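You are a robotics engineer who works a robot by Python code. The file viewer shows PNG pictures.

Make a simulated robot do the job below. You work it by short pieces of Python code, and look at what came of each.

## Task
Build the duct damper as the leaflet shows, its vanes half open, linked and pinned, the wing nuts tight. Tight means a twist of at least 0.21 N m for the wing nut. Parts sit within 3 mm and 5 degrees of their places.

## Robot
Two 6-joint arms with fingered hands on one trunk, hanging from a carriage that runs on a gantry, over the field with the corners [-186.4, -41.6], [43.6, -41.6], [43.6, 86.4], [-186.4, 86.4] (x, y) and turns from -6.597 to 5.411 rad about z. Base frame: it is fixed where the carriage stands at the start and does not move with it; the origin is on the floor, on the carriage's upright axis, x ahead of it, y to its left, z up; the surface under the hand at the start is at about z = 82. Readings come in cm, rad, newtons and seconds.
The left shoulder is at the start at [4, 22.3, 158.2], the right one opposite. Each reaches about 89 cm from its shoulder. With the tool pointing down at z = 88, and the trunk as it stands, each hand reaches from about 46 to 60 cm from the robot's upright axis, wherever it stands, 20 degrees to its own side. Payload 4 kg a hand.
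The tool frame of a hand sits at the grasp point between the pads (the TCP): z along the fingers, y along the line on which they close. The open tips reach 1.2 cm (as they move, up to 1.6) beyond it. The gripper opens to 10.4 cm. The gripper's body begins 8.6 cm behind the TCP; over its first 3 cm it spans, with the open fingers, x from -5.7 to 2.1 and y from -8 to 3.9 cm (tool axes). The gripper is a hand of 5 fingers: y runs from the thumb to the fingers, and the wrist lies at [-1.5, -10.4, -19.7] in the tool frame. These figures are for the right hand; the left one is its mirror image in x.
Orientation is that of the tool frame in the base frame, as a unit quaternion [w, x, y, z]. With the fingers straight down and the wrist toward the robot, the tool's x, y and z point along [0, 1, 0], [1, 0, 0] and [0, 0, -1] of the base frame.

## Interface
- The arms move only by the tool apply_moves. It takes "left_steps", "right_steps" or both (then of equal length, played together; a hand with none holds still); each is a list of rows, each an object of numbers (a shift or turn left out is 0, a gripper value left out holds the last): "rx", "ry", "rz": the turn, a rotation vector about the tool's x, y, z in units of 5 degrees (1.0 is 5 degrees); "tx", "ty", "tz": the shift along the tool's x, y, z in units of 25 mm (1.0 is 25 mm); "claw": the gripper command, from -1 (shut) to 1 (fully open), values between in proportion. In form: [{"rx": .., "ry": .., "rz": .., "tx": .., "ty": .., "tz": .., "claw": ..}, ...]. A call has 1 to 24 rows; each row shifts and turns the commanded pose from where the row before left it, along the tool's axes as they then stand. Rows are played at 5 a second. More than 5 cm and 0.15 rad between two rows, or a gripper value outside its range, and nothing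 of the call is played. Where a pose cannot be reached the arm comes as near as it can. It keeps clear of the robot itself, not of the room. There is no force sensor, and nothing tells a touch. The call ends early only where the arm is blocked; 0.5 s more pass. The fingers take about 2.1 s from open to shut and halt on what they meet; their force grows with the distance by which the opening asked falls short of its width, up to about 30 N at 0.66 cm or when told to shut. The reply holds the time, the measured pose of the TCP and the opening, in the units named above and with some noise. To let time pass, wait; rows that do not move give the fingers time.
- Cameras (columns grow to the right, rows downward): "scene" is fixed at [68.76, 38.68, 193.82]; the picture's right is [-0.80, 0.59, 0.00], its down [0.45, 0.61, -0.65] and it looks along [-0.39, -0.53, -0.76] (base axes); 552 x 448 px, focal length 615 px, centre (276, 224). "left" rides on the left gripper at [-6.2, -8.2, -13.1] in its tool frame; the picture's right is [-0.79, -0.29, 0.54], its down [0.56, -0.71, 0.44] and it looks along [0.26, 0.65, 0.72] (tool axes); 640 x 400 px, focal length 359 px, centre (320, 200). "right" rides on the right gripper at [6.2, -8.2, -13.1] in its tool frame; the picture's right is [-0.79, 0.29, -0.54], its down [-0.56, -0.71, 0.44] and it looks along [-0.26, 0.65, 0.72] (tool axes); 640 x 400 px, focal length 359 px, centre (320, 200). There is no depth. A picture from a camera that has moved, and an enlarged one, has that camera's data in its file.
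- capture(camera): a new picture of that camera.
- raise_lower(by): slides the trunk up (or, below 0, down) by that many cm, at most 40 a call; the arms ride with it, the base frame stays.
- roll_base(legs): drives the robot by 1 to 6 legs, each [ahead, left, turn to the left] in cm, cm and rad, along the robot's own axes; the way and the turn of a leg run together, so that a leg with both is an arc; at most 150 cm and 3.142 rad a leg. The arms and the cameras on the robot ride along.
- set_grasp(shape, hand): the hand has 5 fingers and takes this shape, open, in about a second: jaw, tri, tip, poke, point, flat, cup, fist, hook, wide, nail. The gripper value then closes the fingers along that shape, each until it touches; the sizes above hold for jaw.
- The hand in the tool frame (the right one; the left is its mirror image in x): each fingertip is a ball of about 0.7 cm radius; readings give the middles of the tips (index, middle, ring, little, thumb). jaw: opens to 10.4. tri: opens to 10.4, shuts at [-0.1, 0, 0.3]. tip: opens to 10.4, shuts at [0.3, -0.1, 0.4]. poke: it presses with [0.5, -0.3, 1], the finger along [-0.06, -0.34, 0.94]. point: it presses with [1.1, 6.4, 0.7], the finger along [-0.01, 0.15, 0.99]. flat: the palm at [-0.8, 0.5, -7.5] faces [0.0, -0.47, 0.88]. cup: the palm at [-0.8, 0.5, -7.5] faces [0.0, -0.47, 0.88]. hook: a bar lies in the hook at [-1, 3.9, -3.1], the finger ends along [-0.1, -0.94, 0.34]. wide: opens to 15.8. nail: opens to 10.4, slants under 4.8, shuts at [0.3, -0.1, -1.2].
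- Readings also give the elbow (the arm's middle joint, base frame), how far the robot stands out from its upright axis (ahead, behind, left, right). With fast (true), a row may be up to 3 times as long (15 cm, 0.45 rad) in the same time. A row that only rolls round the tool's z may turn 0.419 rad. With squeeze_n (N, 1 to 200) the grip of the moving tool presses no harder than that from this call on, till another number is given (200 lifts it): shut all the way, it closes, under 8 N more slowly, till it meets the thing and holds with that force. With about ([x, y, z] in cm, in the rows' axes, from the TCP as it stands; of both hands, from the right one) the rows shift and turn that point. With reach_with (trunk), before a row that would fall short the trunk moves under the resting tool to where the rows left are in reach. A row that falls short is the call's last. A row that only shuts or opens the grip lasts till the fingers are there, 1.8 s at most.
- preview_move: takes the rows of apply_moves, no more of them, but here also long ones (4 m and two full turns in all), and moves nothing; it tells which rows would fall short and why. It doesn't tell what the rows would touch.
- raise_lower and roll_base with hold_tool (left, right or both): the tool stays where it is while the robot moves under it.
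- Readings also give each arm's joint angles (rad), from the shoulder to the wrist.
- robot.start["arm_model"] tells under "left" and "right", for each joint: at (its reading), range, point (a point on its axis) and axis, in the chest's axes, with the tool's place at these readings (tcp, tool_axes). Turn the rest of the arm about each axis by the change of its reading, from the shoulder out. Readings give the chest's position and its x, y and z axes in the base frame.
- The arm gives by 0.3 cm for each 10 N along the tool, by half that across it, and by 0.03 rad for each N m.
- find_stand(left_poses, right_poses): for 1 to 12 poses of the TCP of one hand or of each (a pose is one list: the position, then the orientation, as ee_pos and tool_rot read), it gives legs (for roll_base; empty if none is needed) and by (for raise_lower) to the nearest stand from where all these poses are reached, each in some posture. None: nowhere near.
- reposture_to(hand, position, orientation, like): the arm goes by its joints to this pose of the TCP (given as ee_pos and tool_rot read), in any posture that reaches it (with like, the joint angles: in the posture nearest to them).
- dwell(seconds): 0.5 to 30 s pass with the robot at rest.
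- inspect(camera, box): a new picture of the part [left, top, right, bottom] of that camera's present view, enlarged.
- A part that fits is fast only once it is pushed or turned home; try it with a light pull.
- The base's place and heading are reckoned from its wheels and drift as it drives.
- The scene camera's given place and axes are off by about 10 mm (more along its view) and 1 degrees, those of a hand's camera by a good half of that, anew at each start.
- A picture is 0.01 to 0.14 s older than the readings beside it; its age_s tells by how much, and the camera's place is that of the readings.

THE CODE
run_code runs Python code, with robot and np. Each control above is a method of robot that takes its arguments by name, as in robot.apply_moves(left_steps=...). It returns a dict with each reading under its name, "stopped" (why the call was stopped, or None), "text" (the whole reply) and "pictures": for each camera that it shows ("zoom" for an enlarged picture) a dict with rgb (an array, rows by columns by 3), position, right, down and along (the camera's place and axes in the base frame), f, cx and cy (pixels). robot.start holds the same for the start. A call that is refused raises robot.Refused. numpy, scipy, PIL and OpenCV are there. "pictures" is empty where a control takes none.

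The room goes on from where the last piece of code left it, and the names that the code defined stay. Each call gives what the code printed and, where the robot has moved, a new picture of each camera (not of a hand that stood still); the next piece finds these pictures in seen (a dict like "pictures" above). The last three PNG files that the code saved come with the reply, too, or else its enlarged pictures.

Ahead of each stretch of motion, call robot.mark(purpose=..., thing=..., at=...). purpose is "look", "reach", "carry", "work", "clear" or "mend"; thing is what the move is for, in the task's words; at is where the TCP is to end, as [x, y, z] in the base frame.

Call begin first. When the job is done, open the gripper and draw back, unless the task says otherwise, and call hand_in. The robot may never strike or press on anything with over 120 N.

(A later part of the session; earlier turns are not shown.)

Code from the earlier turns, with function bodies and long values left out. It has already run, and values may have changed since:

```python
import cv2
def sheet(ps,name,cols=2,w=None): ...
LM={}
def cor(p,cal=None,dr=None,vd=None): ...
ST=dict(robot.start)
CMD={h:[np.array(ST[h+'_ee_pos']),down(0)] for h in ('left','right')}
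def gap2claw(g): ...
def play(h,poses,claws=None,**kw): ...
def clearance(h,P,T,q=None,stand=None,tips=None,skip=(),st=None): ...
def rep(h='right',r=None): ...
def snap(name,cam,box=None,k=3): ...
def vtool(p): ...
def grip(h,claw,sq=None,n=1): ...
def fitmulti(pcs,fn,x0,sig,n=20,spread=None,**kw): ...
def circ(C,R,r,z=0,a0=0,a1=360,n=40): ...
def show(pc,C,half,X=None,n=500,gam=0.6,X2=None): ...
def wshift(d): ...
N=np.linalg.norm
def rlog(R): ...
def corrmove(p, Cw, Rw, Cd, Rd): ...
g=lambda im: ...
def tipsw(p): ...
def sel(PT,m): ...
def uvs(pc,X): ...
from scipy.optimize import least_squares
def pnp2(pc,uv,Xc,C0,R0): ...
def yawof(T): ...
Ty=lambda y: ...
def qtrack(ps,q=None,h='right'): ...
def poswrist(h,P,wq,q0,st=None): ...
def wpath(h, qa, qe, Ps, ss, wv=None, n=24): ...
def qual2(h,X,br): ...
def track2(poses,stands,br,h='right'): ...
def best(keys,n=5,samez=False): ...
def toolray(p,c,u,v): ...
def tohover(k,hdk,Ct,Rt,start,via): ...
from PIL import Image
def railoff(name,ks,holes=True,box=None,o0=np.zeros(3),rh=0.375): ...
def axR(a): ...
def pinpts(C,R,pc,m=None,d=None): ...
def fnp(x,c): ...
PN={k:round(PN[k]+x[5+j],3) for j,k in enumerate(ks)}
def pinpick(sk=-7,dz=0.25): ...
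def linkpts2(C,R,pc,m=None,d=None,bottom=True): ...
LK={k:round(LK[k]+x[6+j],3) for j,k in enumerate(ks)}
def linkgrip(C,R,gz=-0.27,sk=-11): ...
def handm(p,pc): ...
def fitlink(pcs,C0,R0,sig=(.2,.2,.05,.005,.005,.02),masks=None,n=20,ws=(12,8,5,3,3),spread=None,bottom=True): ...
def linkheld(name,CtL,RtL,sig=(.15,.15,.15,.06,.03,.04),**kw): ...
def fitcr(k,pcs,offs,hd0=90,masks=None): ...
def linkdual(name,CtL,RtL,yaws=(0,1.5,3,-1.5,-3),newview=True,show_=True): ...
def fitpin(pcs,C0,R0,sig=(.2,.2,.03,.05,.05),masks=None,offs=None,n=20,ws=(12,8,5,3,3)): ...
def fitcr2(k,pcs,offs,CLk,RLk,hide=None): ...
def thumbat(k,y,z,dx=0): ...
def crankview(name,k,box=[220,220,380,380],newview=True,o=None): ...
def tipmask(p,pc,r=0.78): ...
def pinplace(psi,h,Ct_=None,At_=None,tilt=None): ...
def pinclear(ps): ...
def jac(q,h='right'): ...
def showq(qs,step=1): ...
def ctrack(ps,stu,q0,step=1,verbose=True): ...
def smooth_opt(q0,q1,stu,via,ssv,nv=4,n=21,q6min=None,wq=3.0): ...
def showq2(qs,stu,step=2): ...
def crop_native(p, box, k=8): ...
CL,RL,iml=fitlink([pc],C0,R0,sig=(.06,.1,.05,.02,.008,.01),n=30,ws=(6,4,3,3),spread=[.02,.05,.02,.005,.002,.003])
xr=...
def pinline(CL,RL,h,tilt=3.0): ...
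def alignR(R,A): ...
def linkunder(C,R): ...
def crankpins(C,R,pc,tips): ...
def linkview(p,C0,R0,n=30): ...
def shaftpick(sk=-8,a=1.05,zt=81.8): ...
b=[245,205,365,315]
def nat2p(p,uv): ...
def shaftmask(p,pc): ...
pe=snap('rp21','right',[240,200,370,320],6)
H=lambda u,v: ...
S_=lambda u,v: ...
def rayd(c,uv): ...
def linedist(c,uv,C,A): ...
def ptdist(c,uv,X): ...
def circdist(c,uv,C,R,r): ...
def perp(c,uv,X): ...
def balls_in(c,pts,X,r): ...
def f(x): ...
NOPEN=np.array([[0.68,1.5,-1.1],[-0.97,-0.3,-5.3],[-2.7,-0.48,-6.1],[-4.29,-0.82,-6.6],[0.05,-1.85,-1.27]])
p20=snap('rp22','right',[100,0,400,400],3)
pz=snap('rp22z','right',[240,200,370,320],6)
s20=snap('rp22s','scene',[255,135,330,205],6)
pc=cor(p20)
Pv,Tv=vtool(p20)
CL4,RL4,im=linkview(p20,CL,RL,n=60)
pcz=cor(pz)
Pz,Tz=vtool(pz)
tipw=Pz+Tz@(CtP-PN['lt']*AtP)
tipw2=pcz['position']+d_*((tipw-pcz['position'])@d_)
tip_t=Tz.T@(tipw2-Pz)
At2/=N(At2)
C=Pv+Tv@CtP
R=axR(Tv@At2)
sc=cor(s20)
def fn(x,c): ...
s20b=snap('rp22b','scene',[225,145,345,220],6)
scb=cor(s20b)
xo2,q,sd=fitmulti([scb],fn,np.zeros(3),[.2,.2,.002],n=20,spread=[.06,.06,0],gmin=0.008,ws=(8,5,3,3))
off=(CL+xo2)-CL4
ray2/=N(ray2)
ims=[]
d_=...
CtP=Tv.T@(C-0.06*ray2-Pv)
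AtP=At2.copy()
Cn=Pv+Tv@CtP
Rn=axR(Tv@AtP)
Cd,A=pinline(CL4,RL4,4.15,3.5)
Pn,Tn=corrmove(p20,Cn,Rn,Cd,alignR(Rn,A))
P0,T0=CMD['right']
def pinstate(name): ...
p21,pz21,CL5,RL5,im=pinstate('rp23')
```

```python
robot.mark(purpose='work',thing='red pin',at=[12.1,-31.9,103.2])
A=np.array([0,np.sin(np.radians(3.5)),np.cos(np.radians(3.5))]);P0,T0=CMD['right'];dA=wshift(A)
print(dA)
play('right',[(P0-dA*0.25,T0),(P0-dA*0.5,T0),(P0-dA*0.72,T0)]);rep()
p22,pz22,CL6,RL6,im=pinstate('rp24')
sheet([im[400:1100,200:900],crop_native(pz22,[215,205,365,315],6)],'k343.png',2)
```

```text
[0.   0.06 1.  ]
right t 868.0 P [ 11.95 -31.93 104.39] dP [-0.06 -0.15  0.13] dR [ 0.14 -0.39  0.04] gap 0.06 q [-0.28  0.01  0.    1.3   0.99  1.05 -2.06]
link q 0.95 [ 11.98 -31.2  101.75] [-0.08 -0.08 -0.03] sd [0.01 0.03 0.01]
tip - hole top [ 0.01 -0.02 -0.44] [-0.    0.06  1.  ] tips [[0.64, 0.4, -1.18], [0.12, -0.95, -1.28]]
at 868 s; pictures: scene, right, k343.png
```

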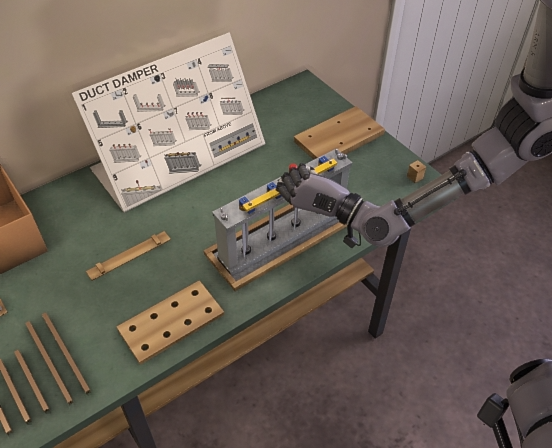

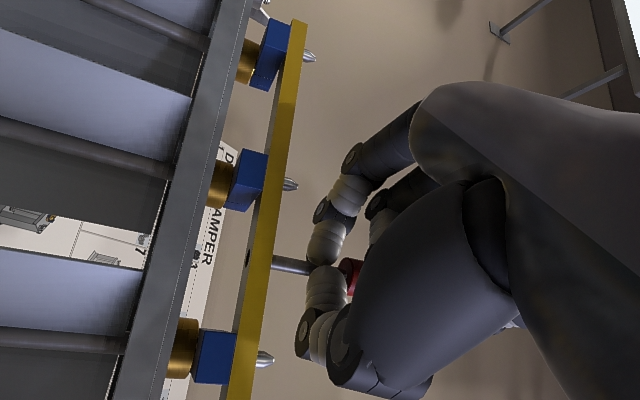

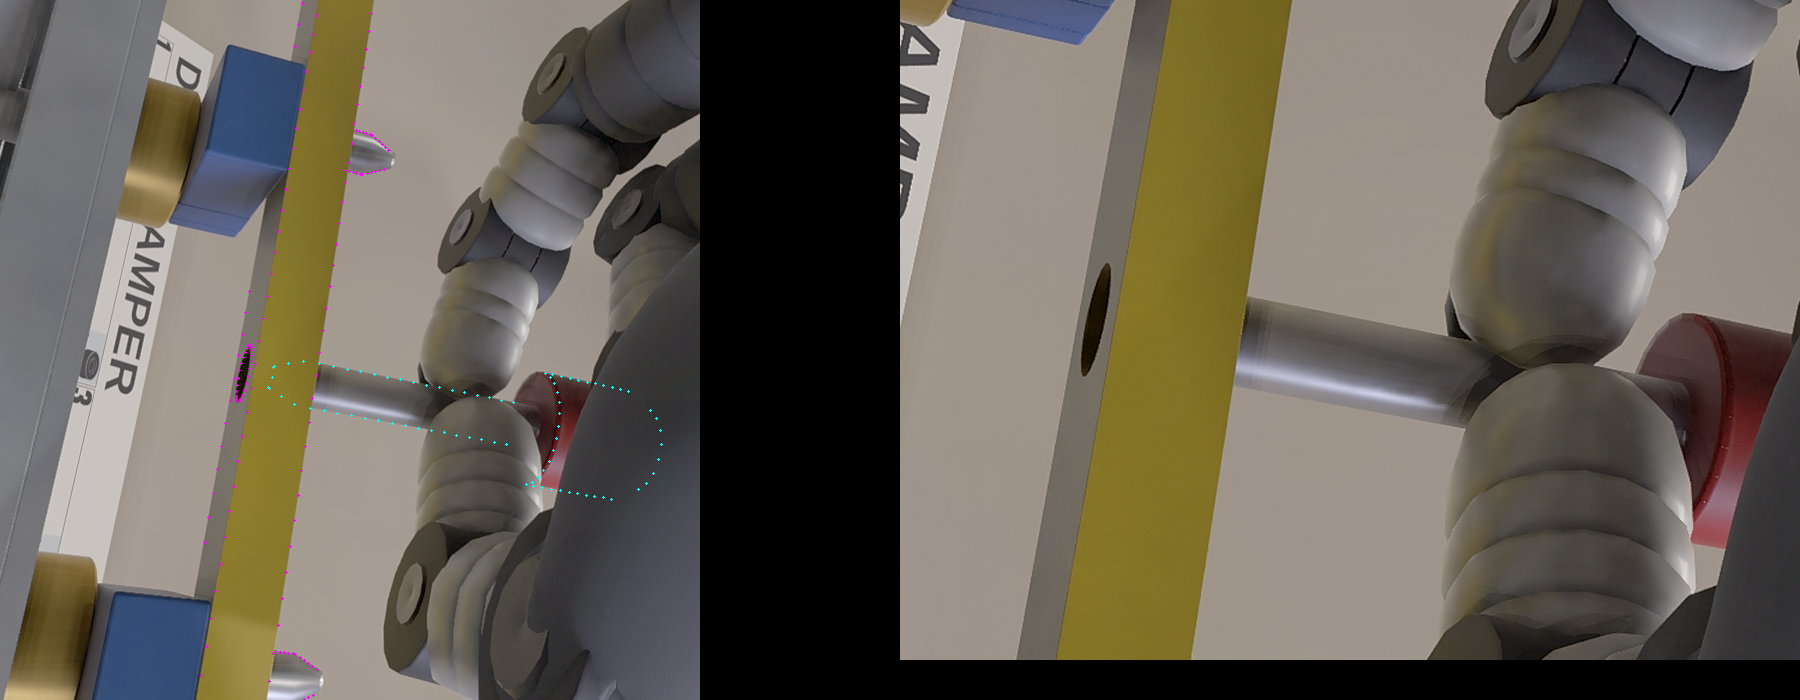

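```python
P0,T0=CMD['right']
play('right',[(P0-dA*0.4,T0),(P0-dA*0.8,T0),(P0-dA*1.12,T0)]);rep()
p23,pz23,CL7,RL7,im=pinstate('rp25')
s23=snap('rp25s','scene',[255,135,330,205],6)
sheet([im[400:1100,200:900],crop_native(pz23,[215,205,365,315],6)],'k344.png',2);Image.fromarray(cv2.resize(g(s23['rgb']),None,fx=1.6,fy=1.6)).save('k345.png')
```

```text
right t 868.8 P [ 12.13 -31.84 103.26] dP [0.11 0.01 0.12] dR [ 0.16 -0.47  0.02] gap 0.05 q [-0.24  0.01  0.    1.22  0.97  1.07 -2.02]
link q 0.91 [ 12.08 -31.02 101.72] [ 0.07 -0.17 -0.02] sd [0.01 0.03 0.01]
tip - hole top [ 0.09 -0.1  -1.54] [-0.01  0.06  1.  ] tips [[0.64, 0.4, -1.18], [0.12, -0.95, -1.28]]
at 869 s; pictures: scene, right, k344.png, k345.png
```

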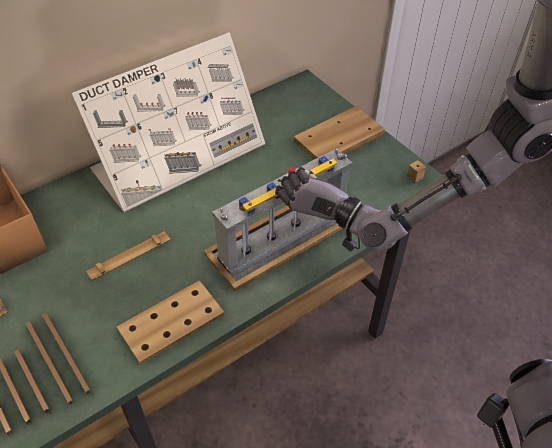

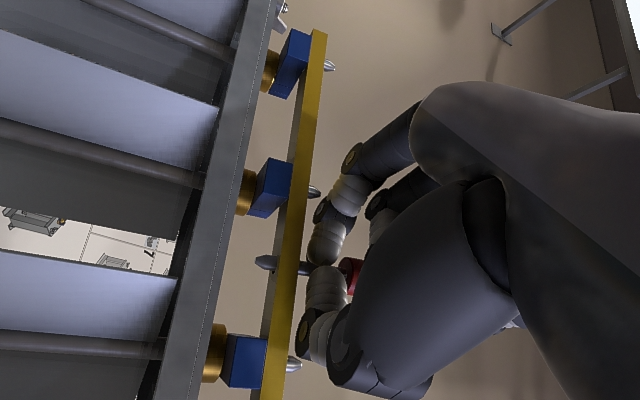

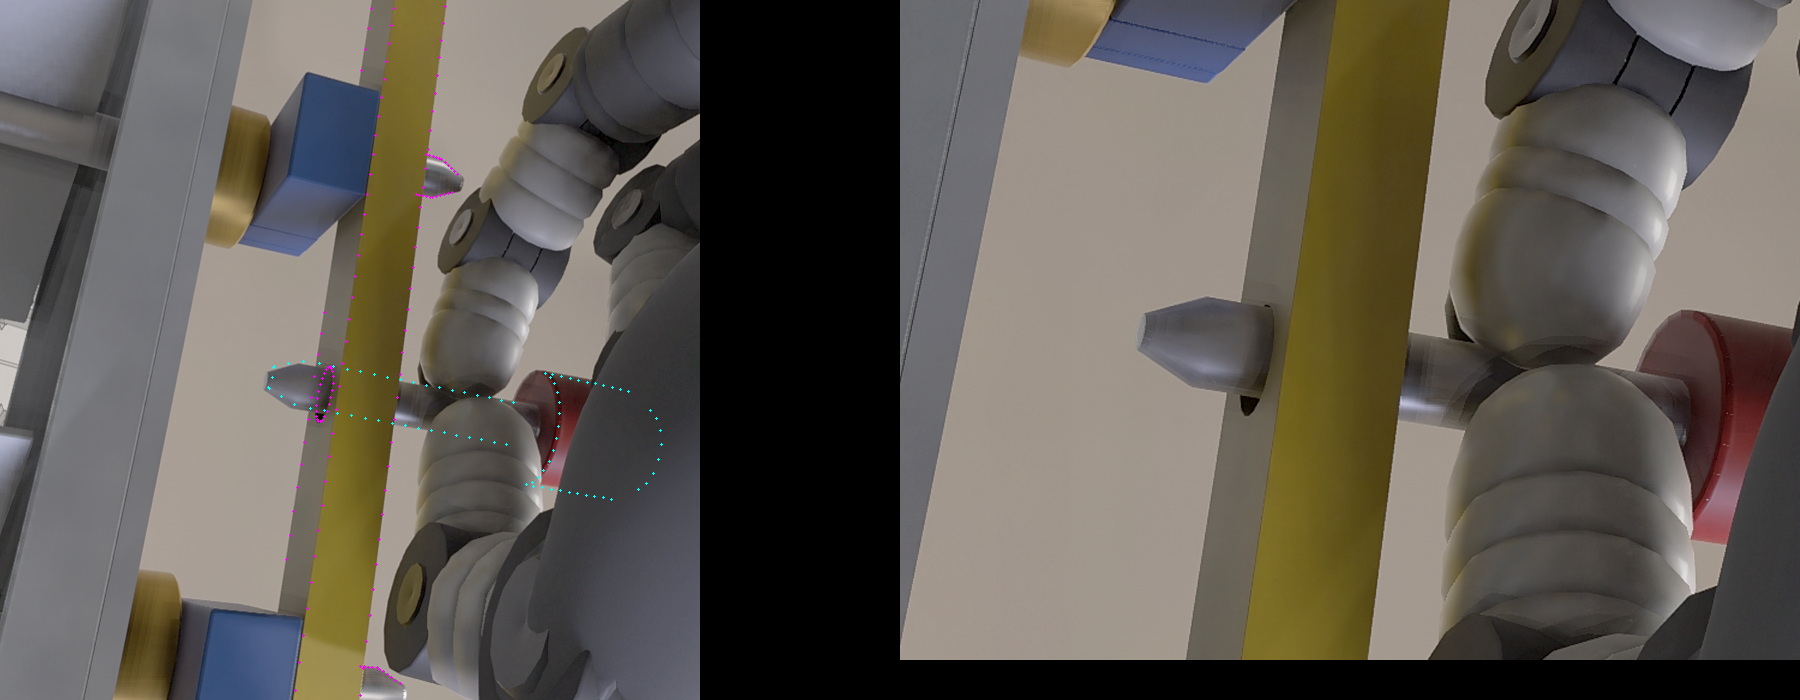

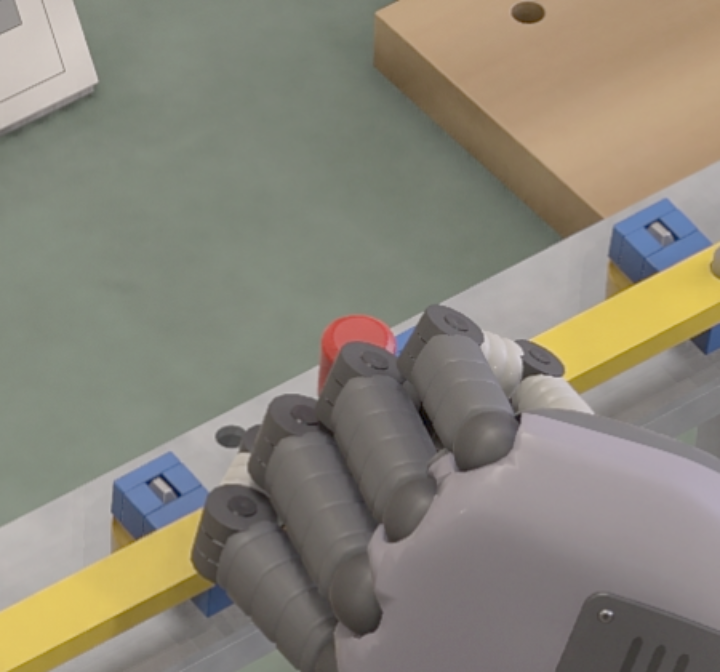

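```python
grip('right',gap2claw(2.0),None,1);rep();print(np.round(ST['right_fingertips'],2)[[0,4]].tolist())
p24=snap('rp26','right',[170,150,390,370],4);s24=snap('rp26s','scene',[255,135,330,205],6)
sheet([g(p24['rgb']),cv2.resize(g(s24['rgb']),None,fx=1.6,fy=1.6)],'k346.png',2)
```

```text
right t 870.2 P [ 12.13 -31.87 103.27] dP [ 0.12 -0.03  0.13] dR [ 0.16 -0.37  0.05] gap 2.02 q [-0.25  0.01  0.    1.22  0.97  1.07 -2.02]
[[0.72, 1.59, -1.24], [0.01, -1.87, -1.27]]
at 870 s; pictures: scene, right, k346.png
```

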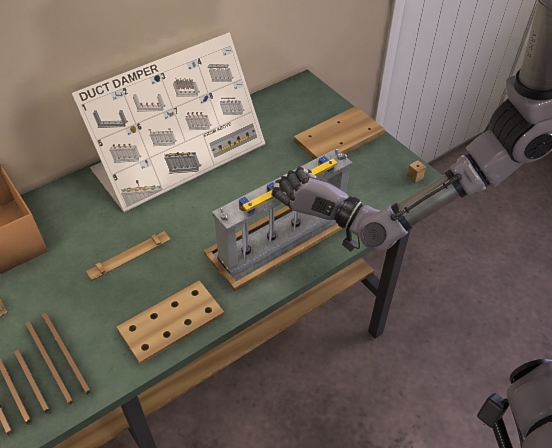

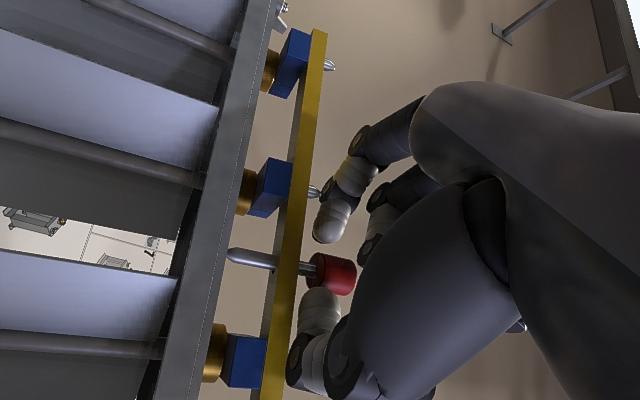

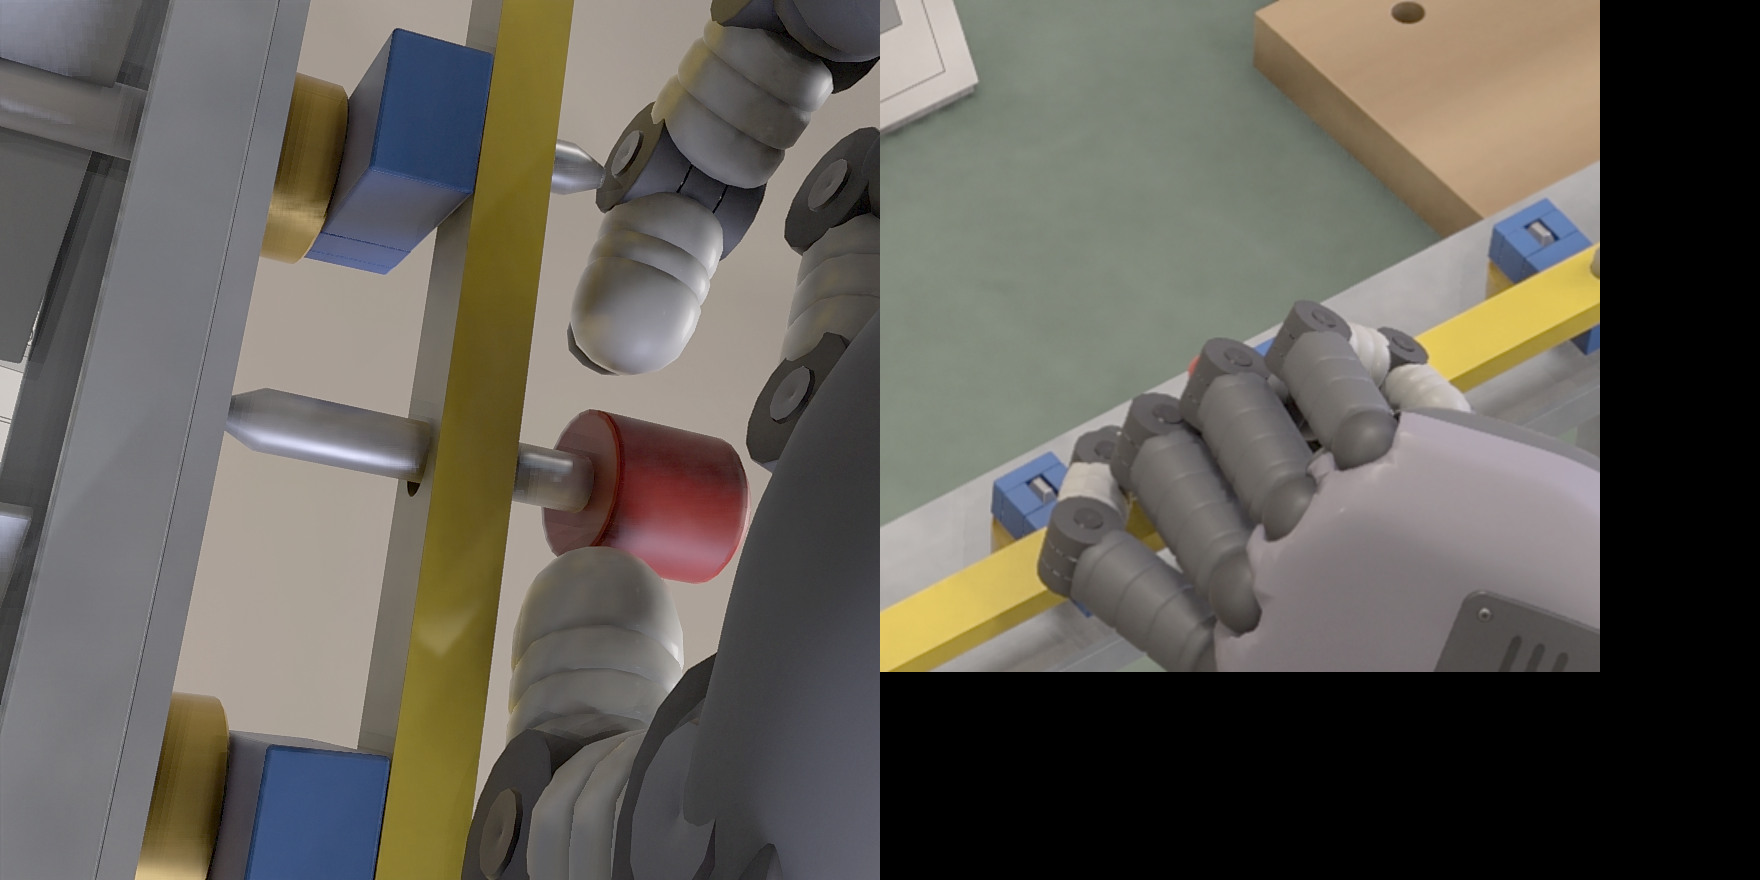

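```python
p25=snap('rp27','right',[100,0,400,400],3);pcl=cor(p25)
CL8,RL8,im=linkview(p25,CL7,RL7,n=40)
pc=cor(p24);Pv,Tv=vtool(p24);Pv25,Tv25=vtool(p25)
# express the link in p24's frame (same hand pose)
CLp=Pv+Tv@Tv25.T@(CL8-Pv25);RLp=Tv@Tv25.T@RL8
def f(x):
    C=x[:3];A=np.array([x[3],x[4],np.sqrt(1-x[3]**2-x[4]**2)]);R=axR(A)
    r=[linedist(pc,uv,C,A)-PN['rs'] for uv in ((268,388),(340,403),(410,418),(250,449),(330,464),(405,479),(522,443),(560,449),(514,501),(560,509))]
    r+=[linedist(pc,uv,C,A)-PN['rh'] for uv in ((605,410),(720,437),(665,577),(700,583))]
    r+=[circdist(pc,uv,C,R,PN['rh']) for uv in ((590,410),(556,445),(542,510),(552,545))]+[circdist(pc,(622,460),C+0.04*A,R,PN['rh'])]
    r+=[circdist(pc,(749,500),C+PN['ht']*A,R,PN['rt'])]
    M=CLp+RLp@[0,0,-LK['th']/2];v=M-C;v-=A*(v@A)
    return np.r_[np.array(r)/0.012,v[1]/0.04]
r=least_squares(f,np.r_[CLp+[0,0,1],-0.05,0.02],loss='soft_l1');x=r.x;sd=np.sqrt(np.diag(np.linalg.inv(r.jac.T@r.jac)));print(x.round(3),sd.round(3),r.fun.round(1))
C=x[:3];A=np.array([x[3],x[4],np.sqrt(1-x[3]**2-x[4]**2)]);R=axR(A)
print('underside - link hole',(C-CLp).round(2),'tilt x,y',np.degrees(A[:2]).round(1),'tip - link hole',(C-PN['lt']*A-CLp).round(2))
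im=g(p24['rgb']).copy()
for u,v in uvs(pc,pinpts(C,R,pc)[0]): cv2.circle(im,(int(round(u)),int(round(v))),1,(0,255,255),-1)
s25=snap('rp27s','scene',[225,145,345,220],6);scb=cor(s25)
def fn(x,c): 
    L=linkpts2(CL+x,RL,c);X0=linkpts2(CL,RL,c)[0];return sel(L,(X0[:,0]>16.5)|(X0[:,0]<6))
xo3,q,sd=fitmulti([scb],fn,np.zeros(3),[.2,.2,.002],n=20,spread=[.06,.06,0],gmin=0.008,ws=(8,5,3,3));print('link in scene',CL+xo3,q,'rail hole in scene',LM['u6']+xr)
off=CL+xo3-CLp;sc=cor(s24);Cc=C+off;X=np.r_[circ(Cc,R,PN['rt'],PN['ht'],0,n=30)[0],circ(Cc,R,PN['rh'],PN['hh'],0,n=30)[0]]
sheet([im,show(sc,Cc+[0,0,1.3],1.6,X,450)],'k347.png',2)
print('tips rel. link hole',(tipsw(p24)[[0,4]]-CLp).round(2))
```

```text
link q 0.84 [ 12.06 -30.96 101.69] [-0.18 -0.01 -0.19] sd [0.01 0.04 0.02]
code608:7: RuntimeWarning: invalid value encountered in sqrt
  C=x[:3];A=np.array([x[3],x[4],np.sqrt(1-x[3]**2-x[4]**2)]);R=axR(A)
[ 12.15 -31.12 102.74   0.01  -0.04] [0.01 0.07 0.04 0.   0.02] [-0.2  0.  -0.1 -0.2 -0.5  0.  -1.   0.7  0.9  0.3  0.3 -0.1 -0.3 -0.3  1.7  0.8  0.3  2.   0.8  3.3  1.5]
underside - link hole [ 0.09 -0.16  1.05] tilt x,y [ 0.4 -2.4] tip - link hole [ 0.06  0.   -2.8 ]
link in scene [ 12.06 -31.09 101.76] 0.8913043478260869 rail hole in scene [ 12.06 -31.27  98.94]
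tips rel. link hole [[ 2.   -0.07  1.49]
 [-1.42  0.71  1.02]]
at 870 s; pictures: k347.png
```

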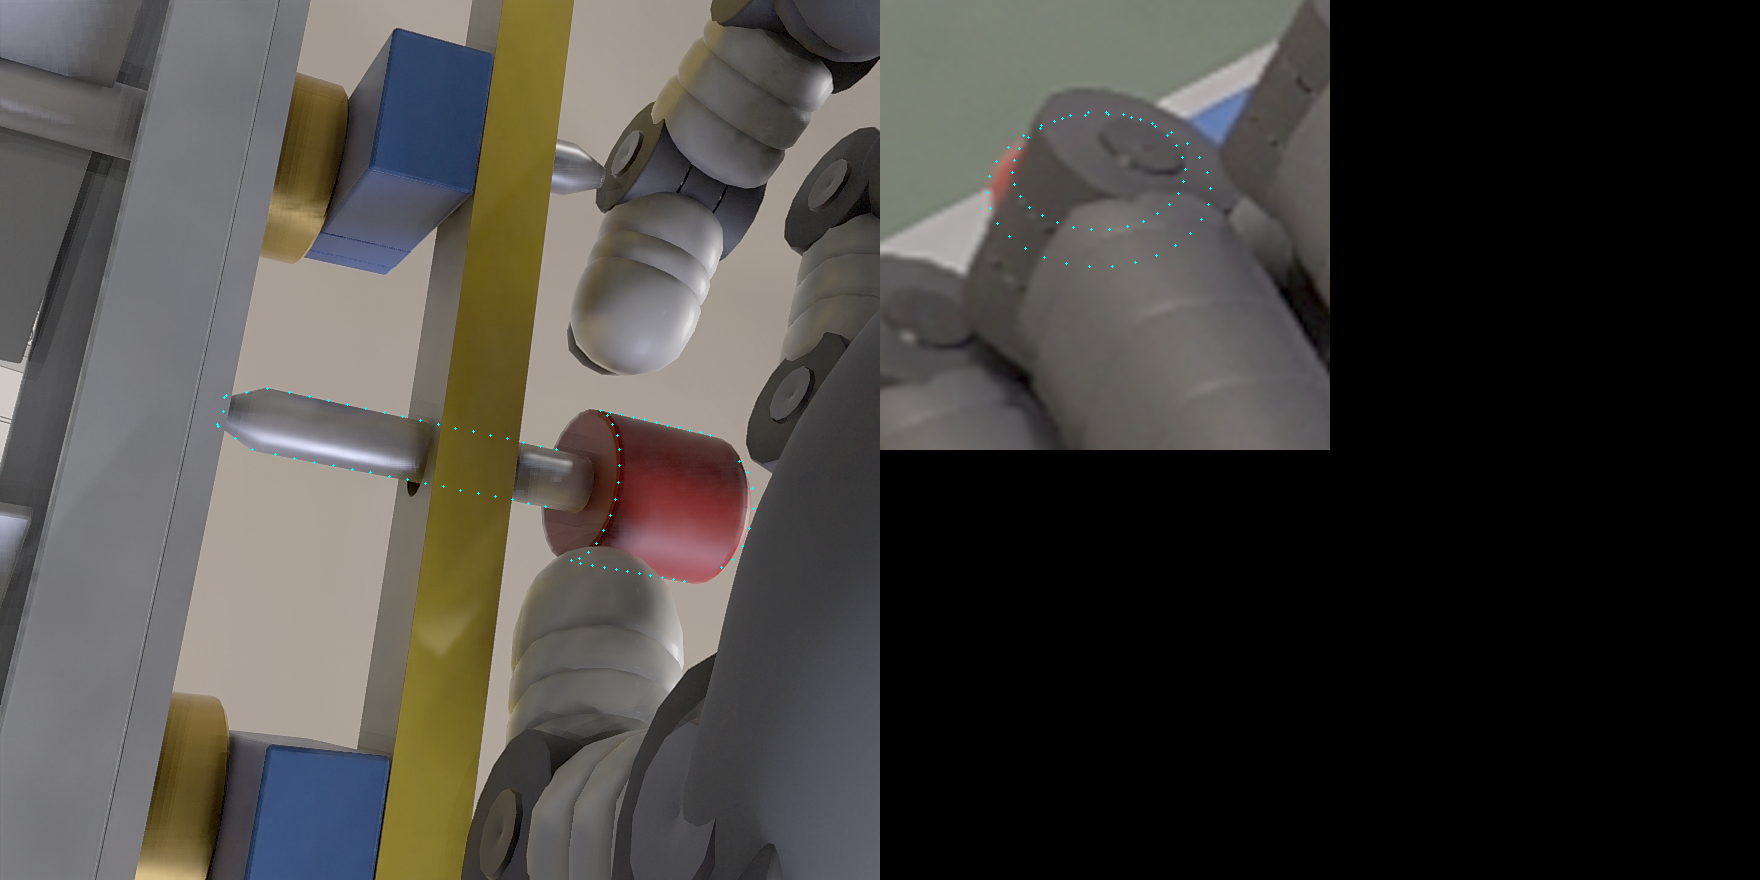

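```python
Mt=np.array([0.35,-0.2,-1.25]);Mw=Pv+Tv@Mt;Hm=C+A*0.8
print('pinch mid',(Mw-CLp).round(2),'head',(Hm-CLp).round(2),'ball line',(Tv@np.array([.66,2.7,.1])/2.78).round(2))
d=Hm+[0,-0.05,0]-Mw;print(d)
P0,T0=CMD['right'];dd=wshift(d)
for P in (P0+dd,P0+dd+wshift([-0.08,0.3,0]),P0+dd+wshift([-0.08,0.27,-0.5])):
    print(clearance('right',P,T0,None,None,NOPEN,skip=('redpin',))[:4])
robot.mark(purpose='mend',thing='red pin',at=[float(v) for v in P0+dd])
play('right',[(P0+dd*[0.4,0.4,0.65],T0),(P0+dd,T0)]);rep()
p26=snap('rp28','right',[170,150,390,370],4);pl=snap('rp28l','right',[100,0,400,400],3)
CL9,RL9,im=linkview(pl,CL7,RL7,n=40);Pl_,Tl_=vtool(pl)
print('pinch mid rel. hole',(Pl_+Tl_@Mt-CL9).round(2))
Image.fromarray(g(p26['rgb'])).save('k348.png')
```

```text
pinch mid [0.23 0.33 1.25] head [ 0.09 -0.19  1.85] ball line [ 0.96 -0.25  0.09]
[-0.14 -0.58  0.6 ]
[(0.1, 'linkT', 'nailj'), (0.4, 'pinT3', 'nailj'), (0.5, 'pinT2', 'nailj'), (0.8, 'crankT3', 'nailj')]
[(0.2, 'linkT', 'nailj'), (0.5, 'pinT2', 'nailj'), (0.6, 'pinT3', 'nailj'), (0.9, 'crankT3', 'nailj')]
[(-0.1, 'linkT', 'nailj'), (0.0, 'pinT2', 'nailj'), (0.5, 'crankT3', 'nailj'), (0.5, 'pinT3', 'nailj')]
right t 871.1 P [ 11.88 -32.4  103.86] dP [0.   0.01 0.12] dR [ 0.21 -0.42  0.07] gap 2.03 q [-0.26  0.02  0.    1.26  0.99  1.05 -2.04]
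link q 0.91 [ 12.06 -31.04 101.71] [0.   0.04 0.09] sd [0.01 0.02 0.01]
pinch mid rel. hole [-0.02 -0.13  1.83]
at 871 s; pictures: scene, right, k348.png
```

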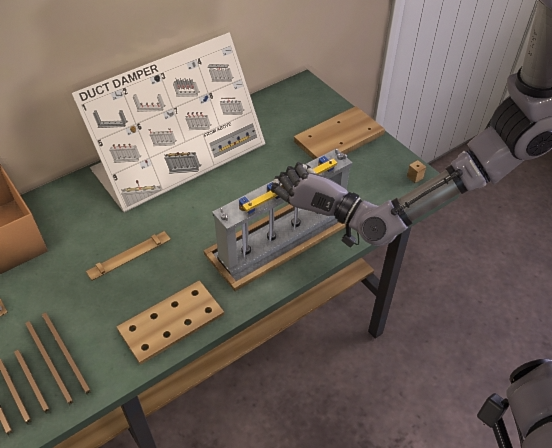

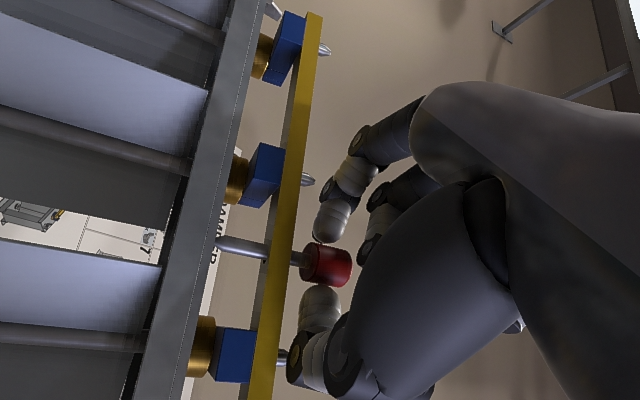

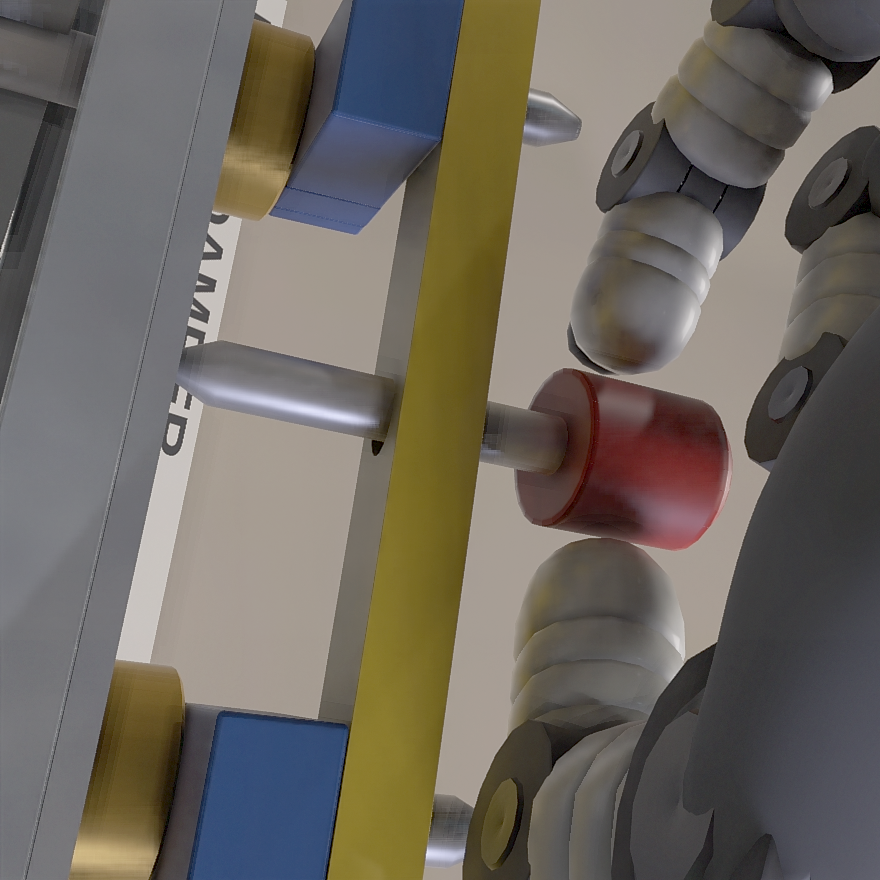

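```python
grip('right',-1,2,1);rep();print(np.round(ST['right_fingertips'],2)[[0,4]].tolist())
pq=snap('rp29','right',[170,150,390,370],4)
P0,T0=CMD['right']
play('right',[(P0+wshift([0.02,0.13,0.04]),T0),(P0+wshift([0.03,0.26,0.02]),T0)]);rep()
p27=snap('rp30','right',[170,150,390,370],4);pl=snap('rp30l','right',[100,0,400,400],3);s27=snap('rp30s','scene',[255,135,330,205],6)
CL9,RL9,im=linkview(pl,CL7,RL7,n=40);Pl_,Tl_=vtool(pl)
print('pinch mid rel. hole',(Pl_+Tl_@Mt-CL9).round(2),np.round(ST['right_fingertips'],2)[[0,4]].tolist())
sheet([g(pq['rgb']),g(p27['rgb'])],'k349.png',2)
```

```text
right t 872.2 P [ 11.96 -32.61 103.83] dP [ 0.08 -0.19  0.09] dR [ 0.18 -0.43  0.03] gap 1.39 q [-0.26  0.02  0.    1.26  0.99  1.05 -2.04]
[[0.66, 1.2, -1.13], [0.12, -1.55, -1.42]]
right t 873.0 P [ 11.94 -32.27 103.82] dP [ 0.04 -0.11  0.06] dR [ 0.18 -0.45  0.02] gap 1.21 q [-0.26  0.02  0.    1.26  0.99  1.06 -2.04]
link q 0.92 [ 12.02 -31.14 101.69] [-0.02  0.03 -0.04] sd [0.01 0.02 0.01]
pinch mid rel. hole [0.09 0.11 1.81] [[0.66, 1.2, -1.13], [0.0, -1.5, -1.36]]
at 873 s; pictures: scene, right, k349.png
```

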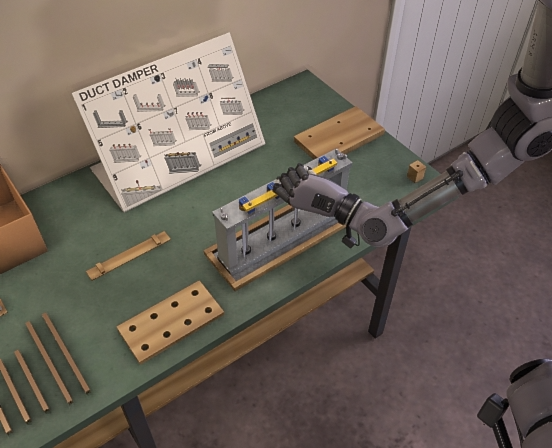

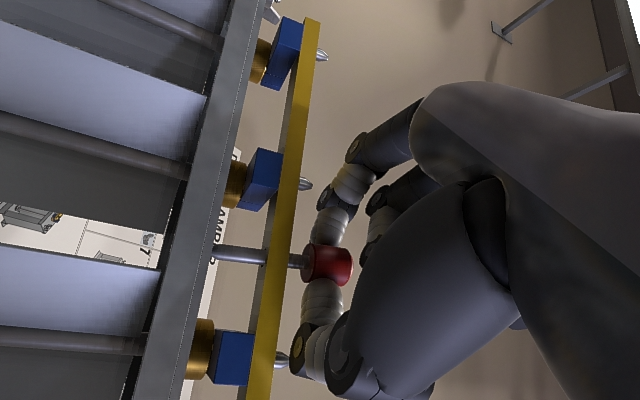

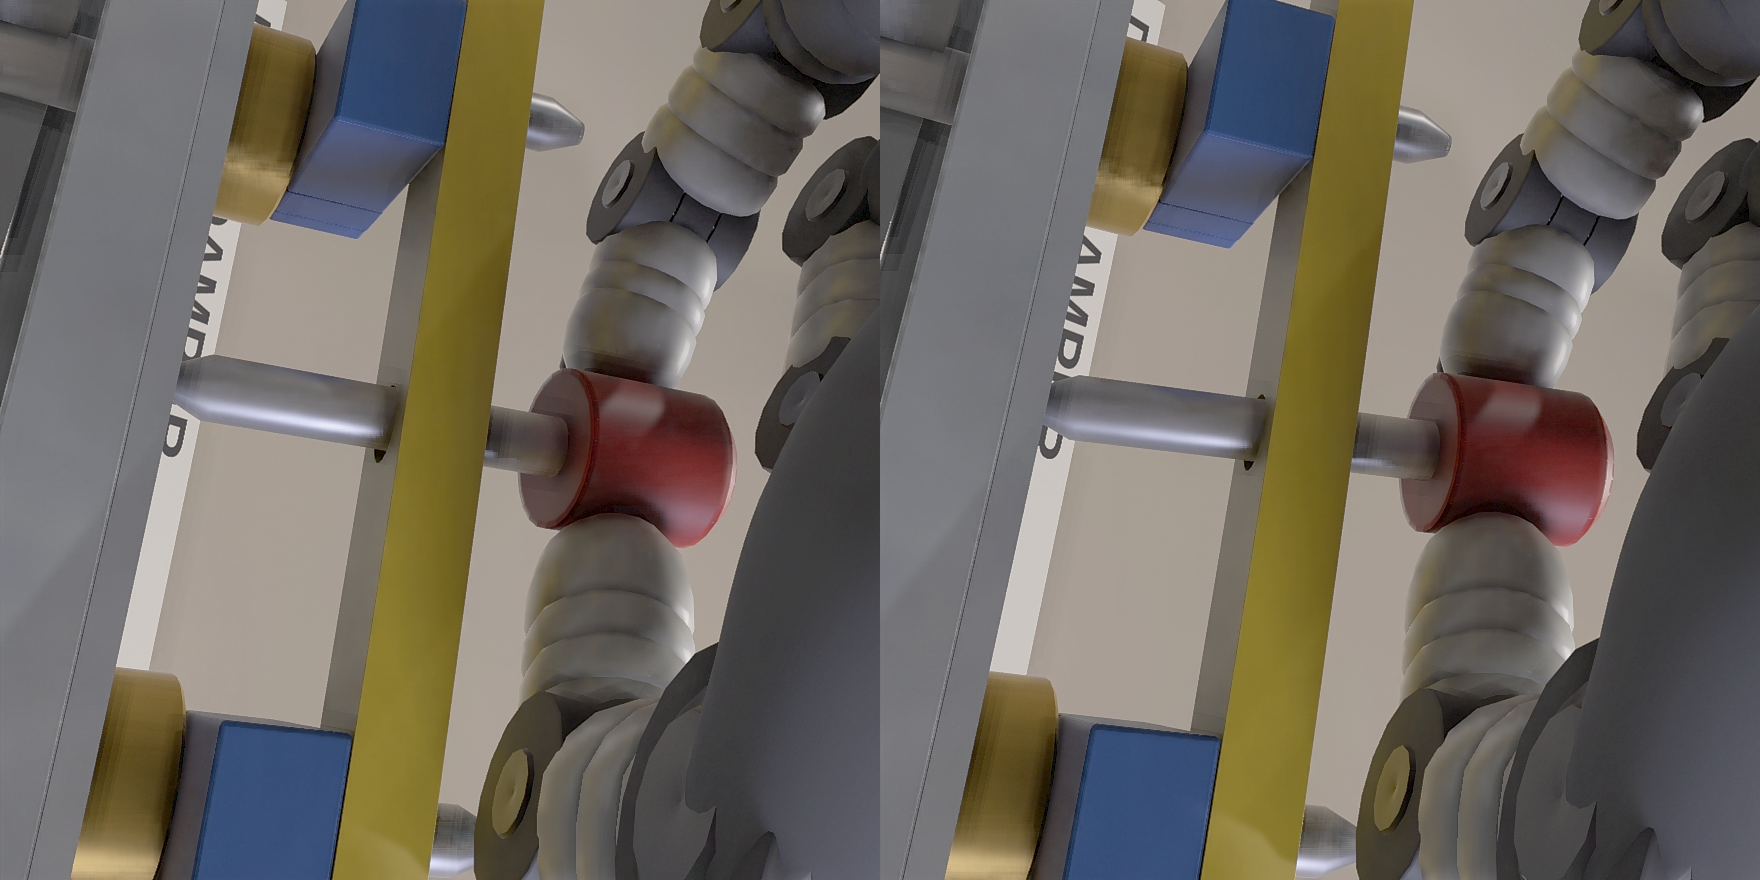

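```python
pc=cor(p27);Pv,Tv=vtool(p27)
CLp=Pv+Tv@Tl_.T@(CL9-Pl_);RLp=Tv@Tl_.T@RL9
O=lambda L:[(u-880,v) for u,v in L]
def f(x):
    C=x[:3];A=np.array([x[3],x[4],1.]);A/=N(A);R=axR(A)
    r=[linedist(pc,uv,C,A)-PN['rs'] for uv in O([(1085,375),(1170,387),(1250,397),(1360,413),(1420,420),(1072,437),(1160,447),(1240,457),(1352,471),(1410,478)])]
    r+=[linedist(pc,uv,C,A)-PN['rh'] for uv in O([(1455,373),(1585,393),(1430,532),(1570,546)])]
    r+=[circdist(pc,uv,C,R,PN['rh']) for uv in O([(1442,373),(1412,410),(1401,470),(1412,520)])]+[circdist(pc,(1459-880,420),C+0.04*A,R,PN['rh'])]
    M=CLp+RLp@[0,0,-LK['th']/2];v=M-C;v-=A*(v@A)
    t=tipsw(p27);m=t[0]*0.52+t[4]*0.48;w=m-C;w-=A*(w@A);bl=(t[0]-t[4])/N(t[0]-t[4])
    return np.r_[np.array(r)/0.012,(v[1]+0.04)/0.04,(w@bl)/0.06]
r=least_squares(f,np.r_[CLp+[0,0,1],0.0,0.04],loss='soft_l1');x=r.x;sd=np.sqrt(np.diag(np.linalg.inv(r.jac.T@r.jac)));print(x.round(3),sd.round(3),r.fun.round(1))
C=x[:3];A=np.array([x[3],x[4],1.]);A/=N(A);R=axR(A)
print('underside - link hole',(C-CLp).round(2),'tilt x,y',np.degrees(A[:2]).round(1),'tip - link hole',(C-PN['lt']*A-CLp).round(2))
s25=snap('rp31s','scene',[225,145,345,220],6);scb=cor(s25)
xo3,q,sd=fitmulti([scb],fn,np.zeros(3),[.2,.2,.002],n=20,spread=[.06,.06,0],gmin=0.008,ws=(8,5,3,3));print('link in scene',CL+xo3,q,'rail hole in scene',LM['u6']+xr)
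off=CL+xo3-CLp;sc=cor(s27);Cc=C+off;X=np.r_[circ(Cc,R,PN['rt'],PN['ht'],0,n=30)[0],circ(Cc,R,PN['rh'],PN['hh'],0,n=30)[0]]
im=g(p27['rgb']).copy()
for u,v in uvs(pc,pinpts(C,R,pc)[0]): cv2.circle(im,(int(round(u)),int(round(v))),1,(0,255,255),-1)
sheet([im,show(sc,Cc+[0,0,1.3],1.6,X,450)],'k350.png',2)
```

```text
[ 12.14 -31.05 102.67   0.05   0.12] [0.01 0.07 0.04 0.   0.02] [-0.3 -0.8 -0.4 -1.4 -0.7 -0.7 -1.1 -0.7 -0.1 -0.   0.5 -0.4  0.  -0.7  0.5  0.4  0.8  3.1  0.6  1.7  0.9]
underside - link hole [0.12 0.09 0.98] tilt x,y [2.9 6.7] tip - link hole [-0.08 -0.36 -2.85]
link in scene [ 12.06 -31.1  101.76] 0.9202898550724637 rail hole in scene [ 12.06 -31.27  98.94]
at 873 s; pictures: k350.png
```

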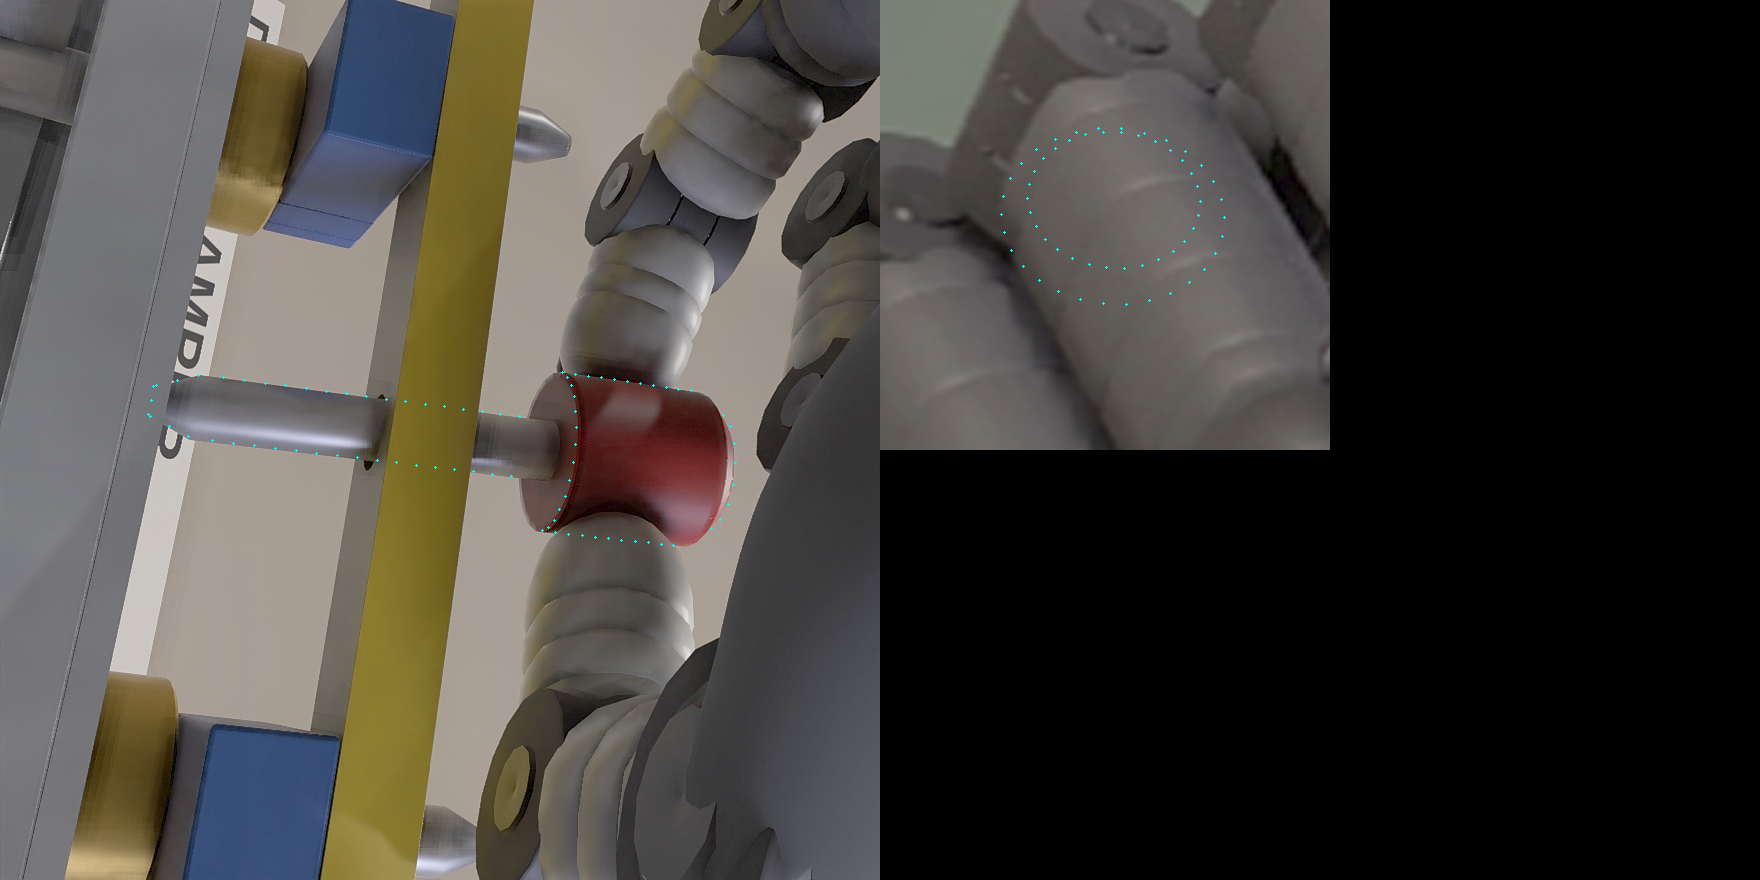

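```python
P0,T0=CMD['right'];robot.mark(purpose='work',thing='red pin',at=[float(v) for v in P0+[0,0,-0.45]])
play('right',[(P0+wshift([-0.03,-0.04,-0.2]),T0),(P0+wshift([-0.05,-0.06,-0.42]),T0)]);rep()
p28=snap('rp32','right',[170,150,390,370],4)
print(np.round(ST['right_fingertips'],2)[[0,4]].tolist())
sheet([g(p27['rgb']),g(p28['rgb'])],'k351.png',2)
```

```text
right t 873.6 P [ 11.88 -32.31 103.5 ] dP [ 0.02 -0.09  0.16] dR [ 0.12 -0.37  0.05] gap 1.21 q [-0.25  0.02  0.    1.24  0.98  1.06 -2.02]
[[0.66, 1.2, -1.13], [0.0, -1.5, -1.36]]
at 874 s; pictures: scene, right, k351.png
```

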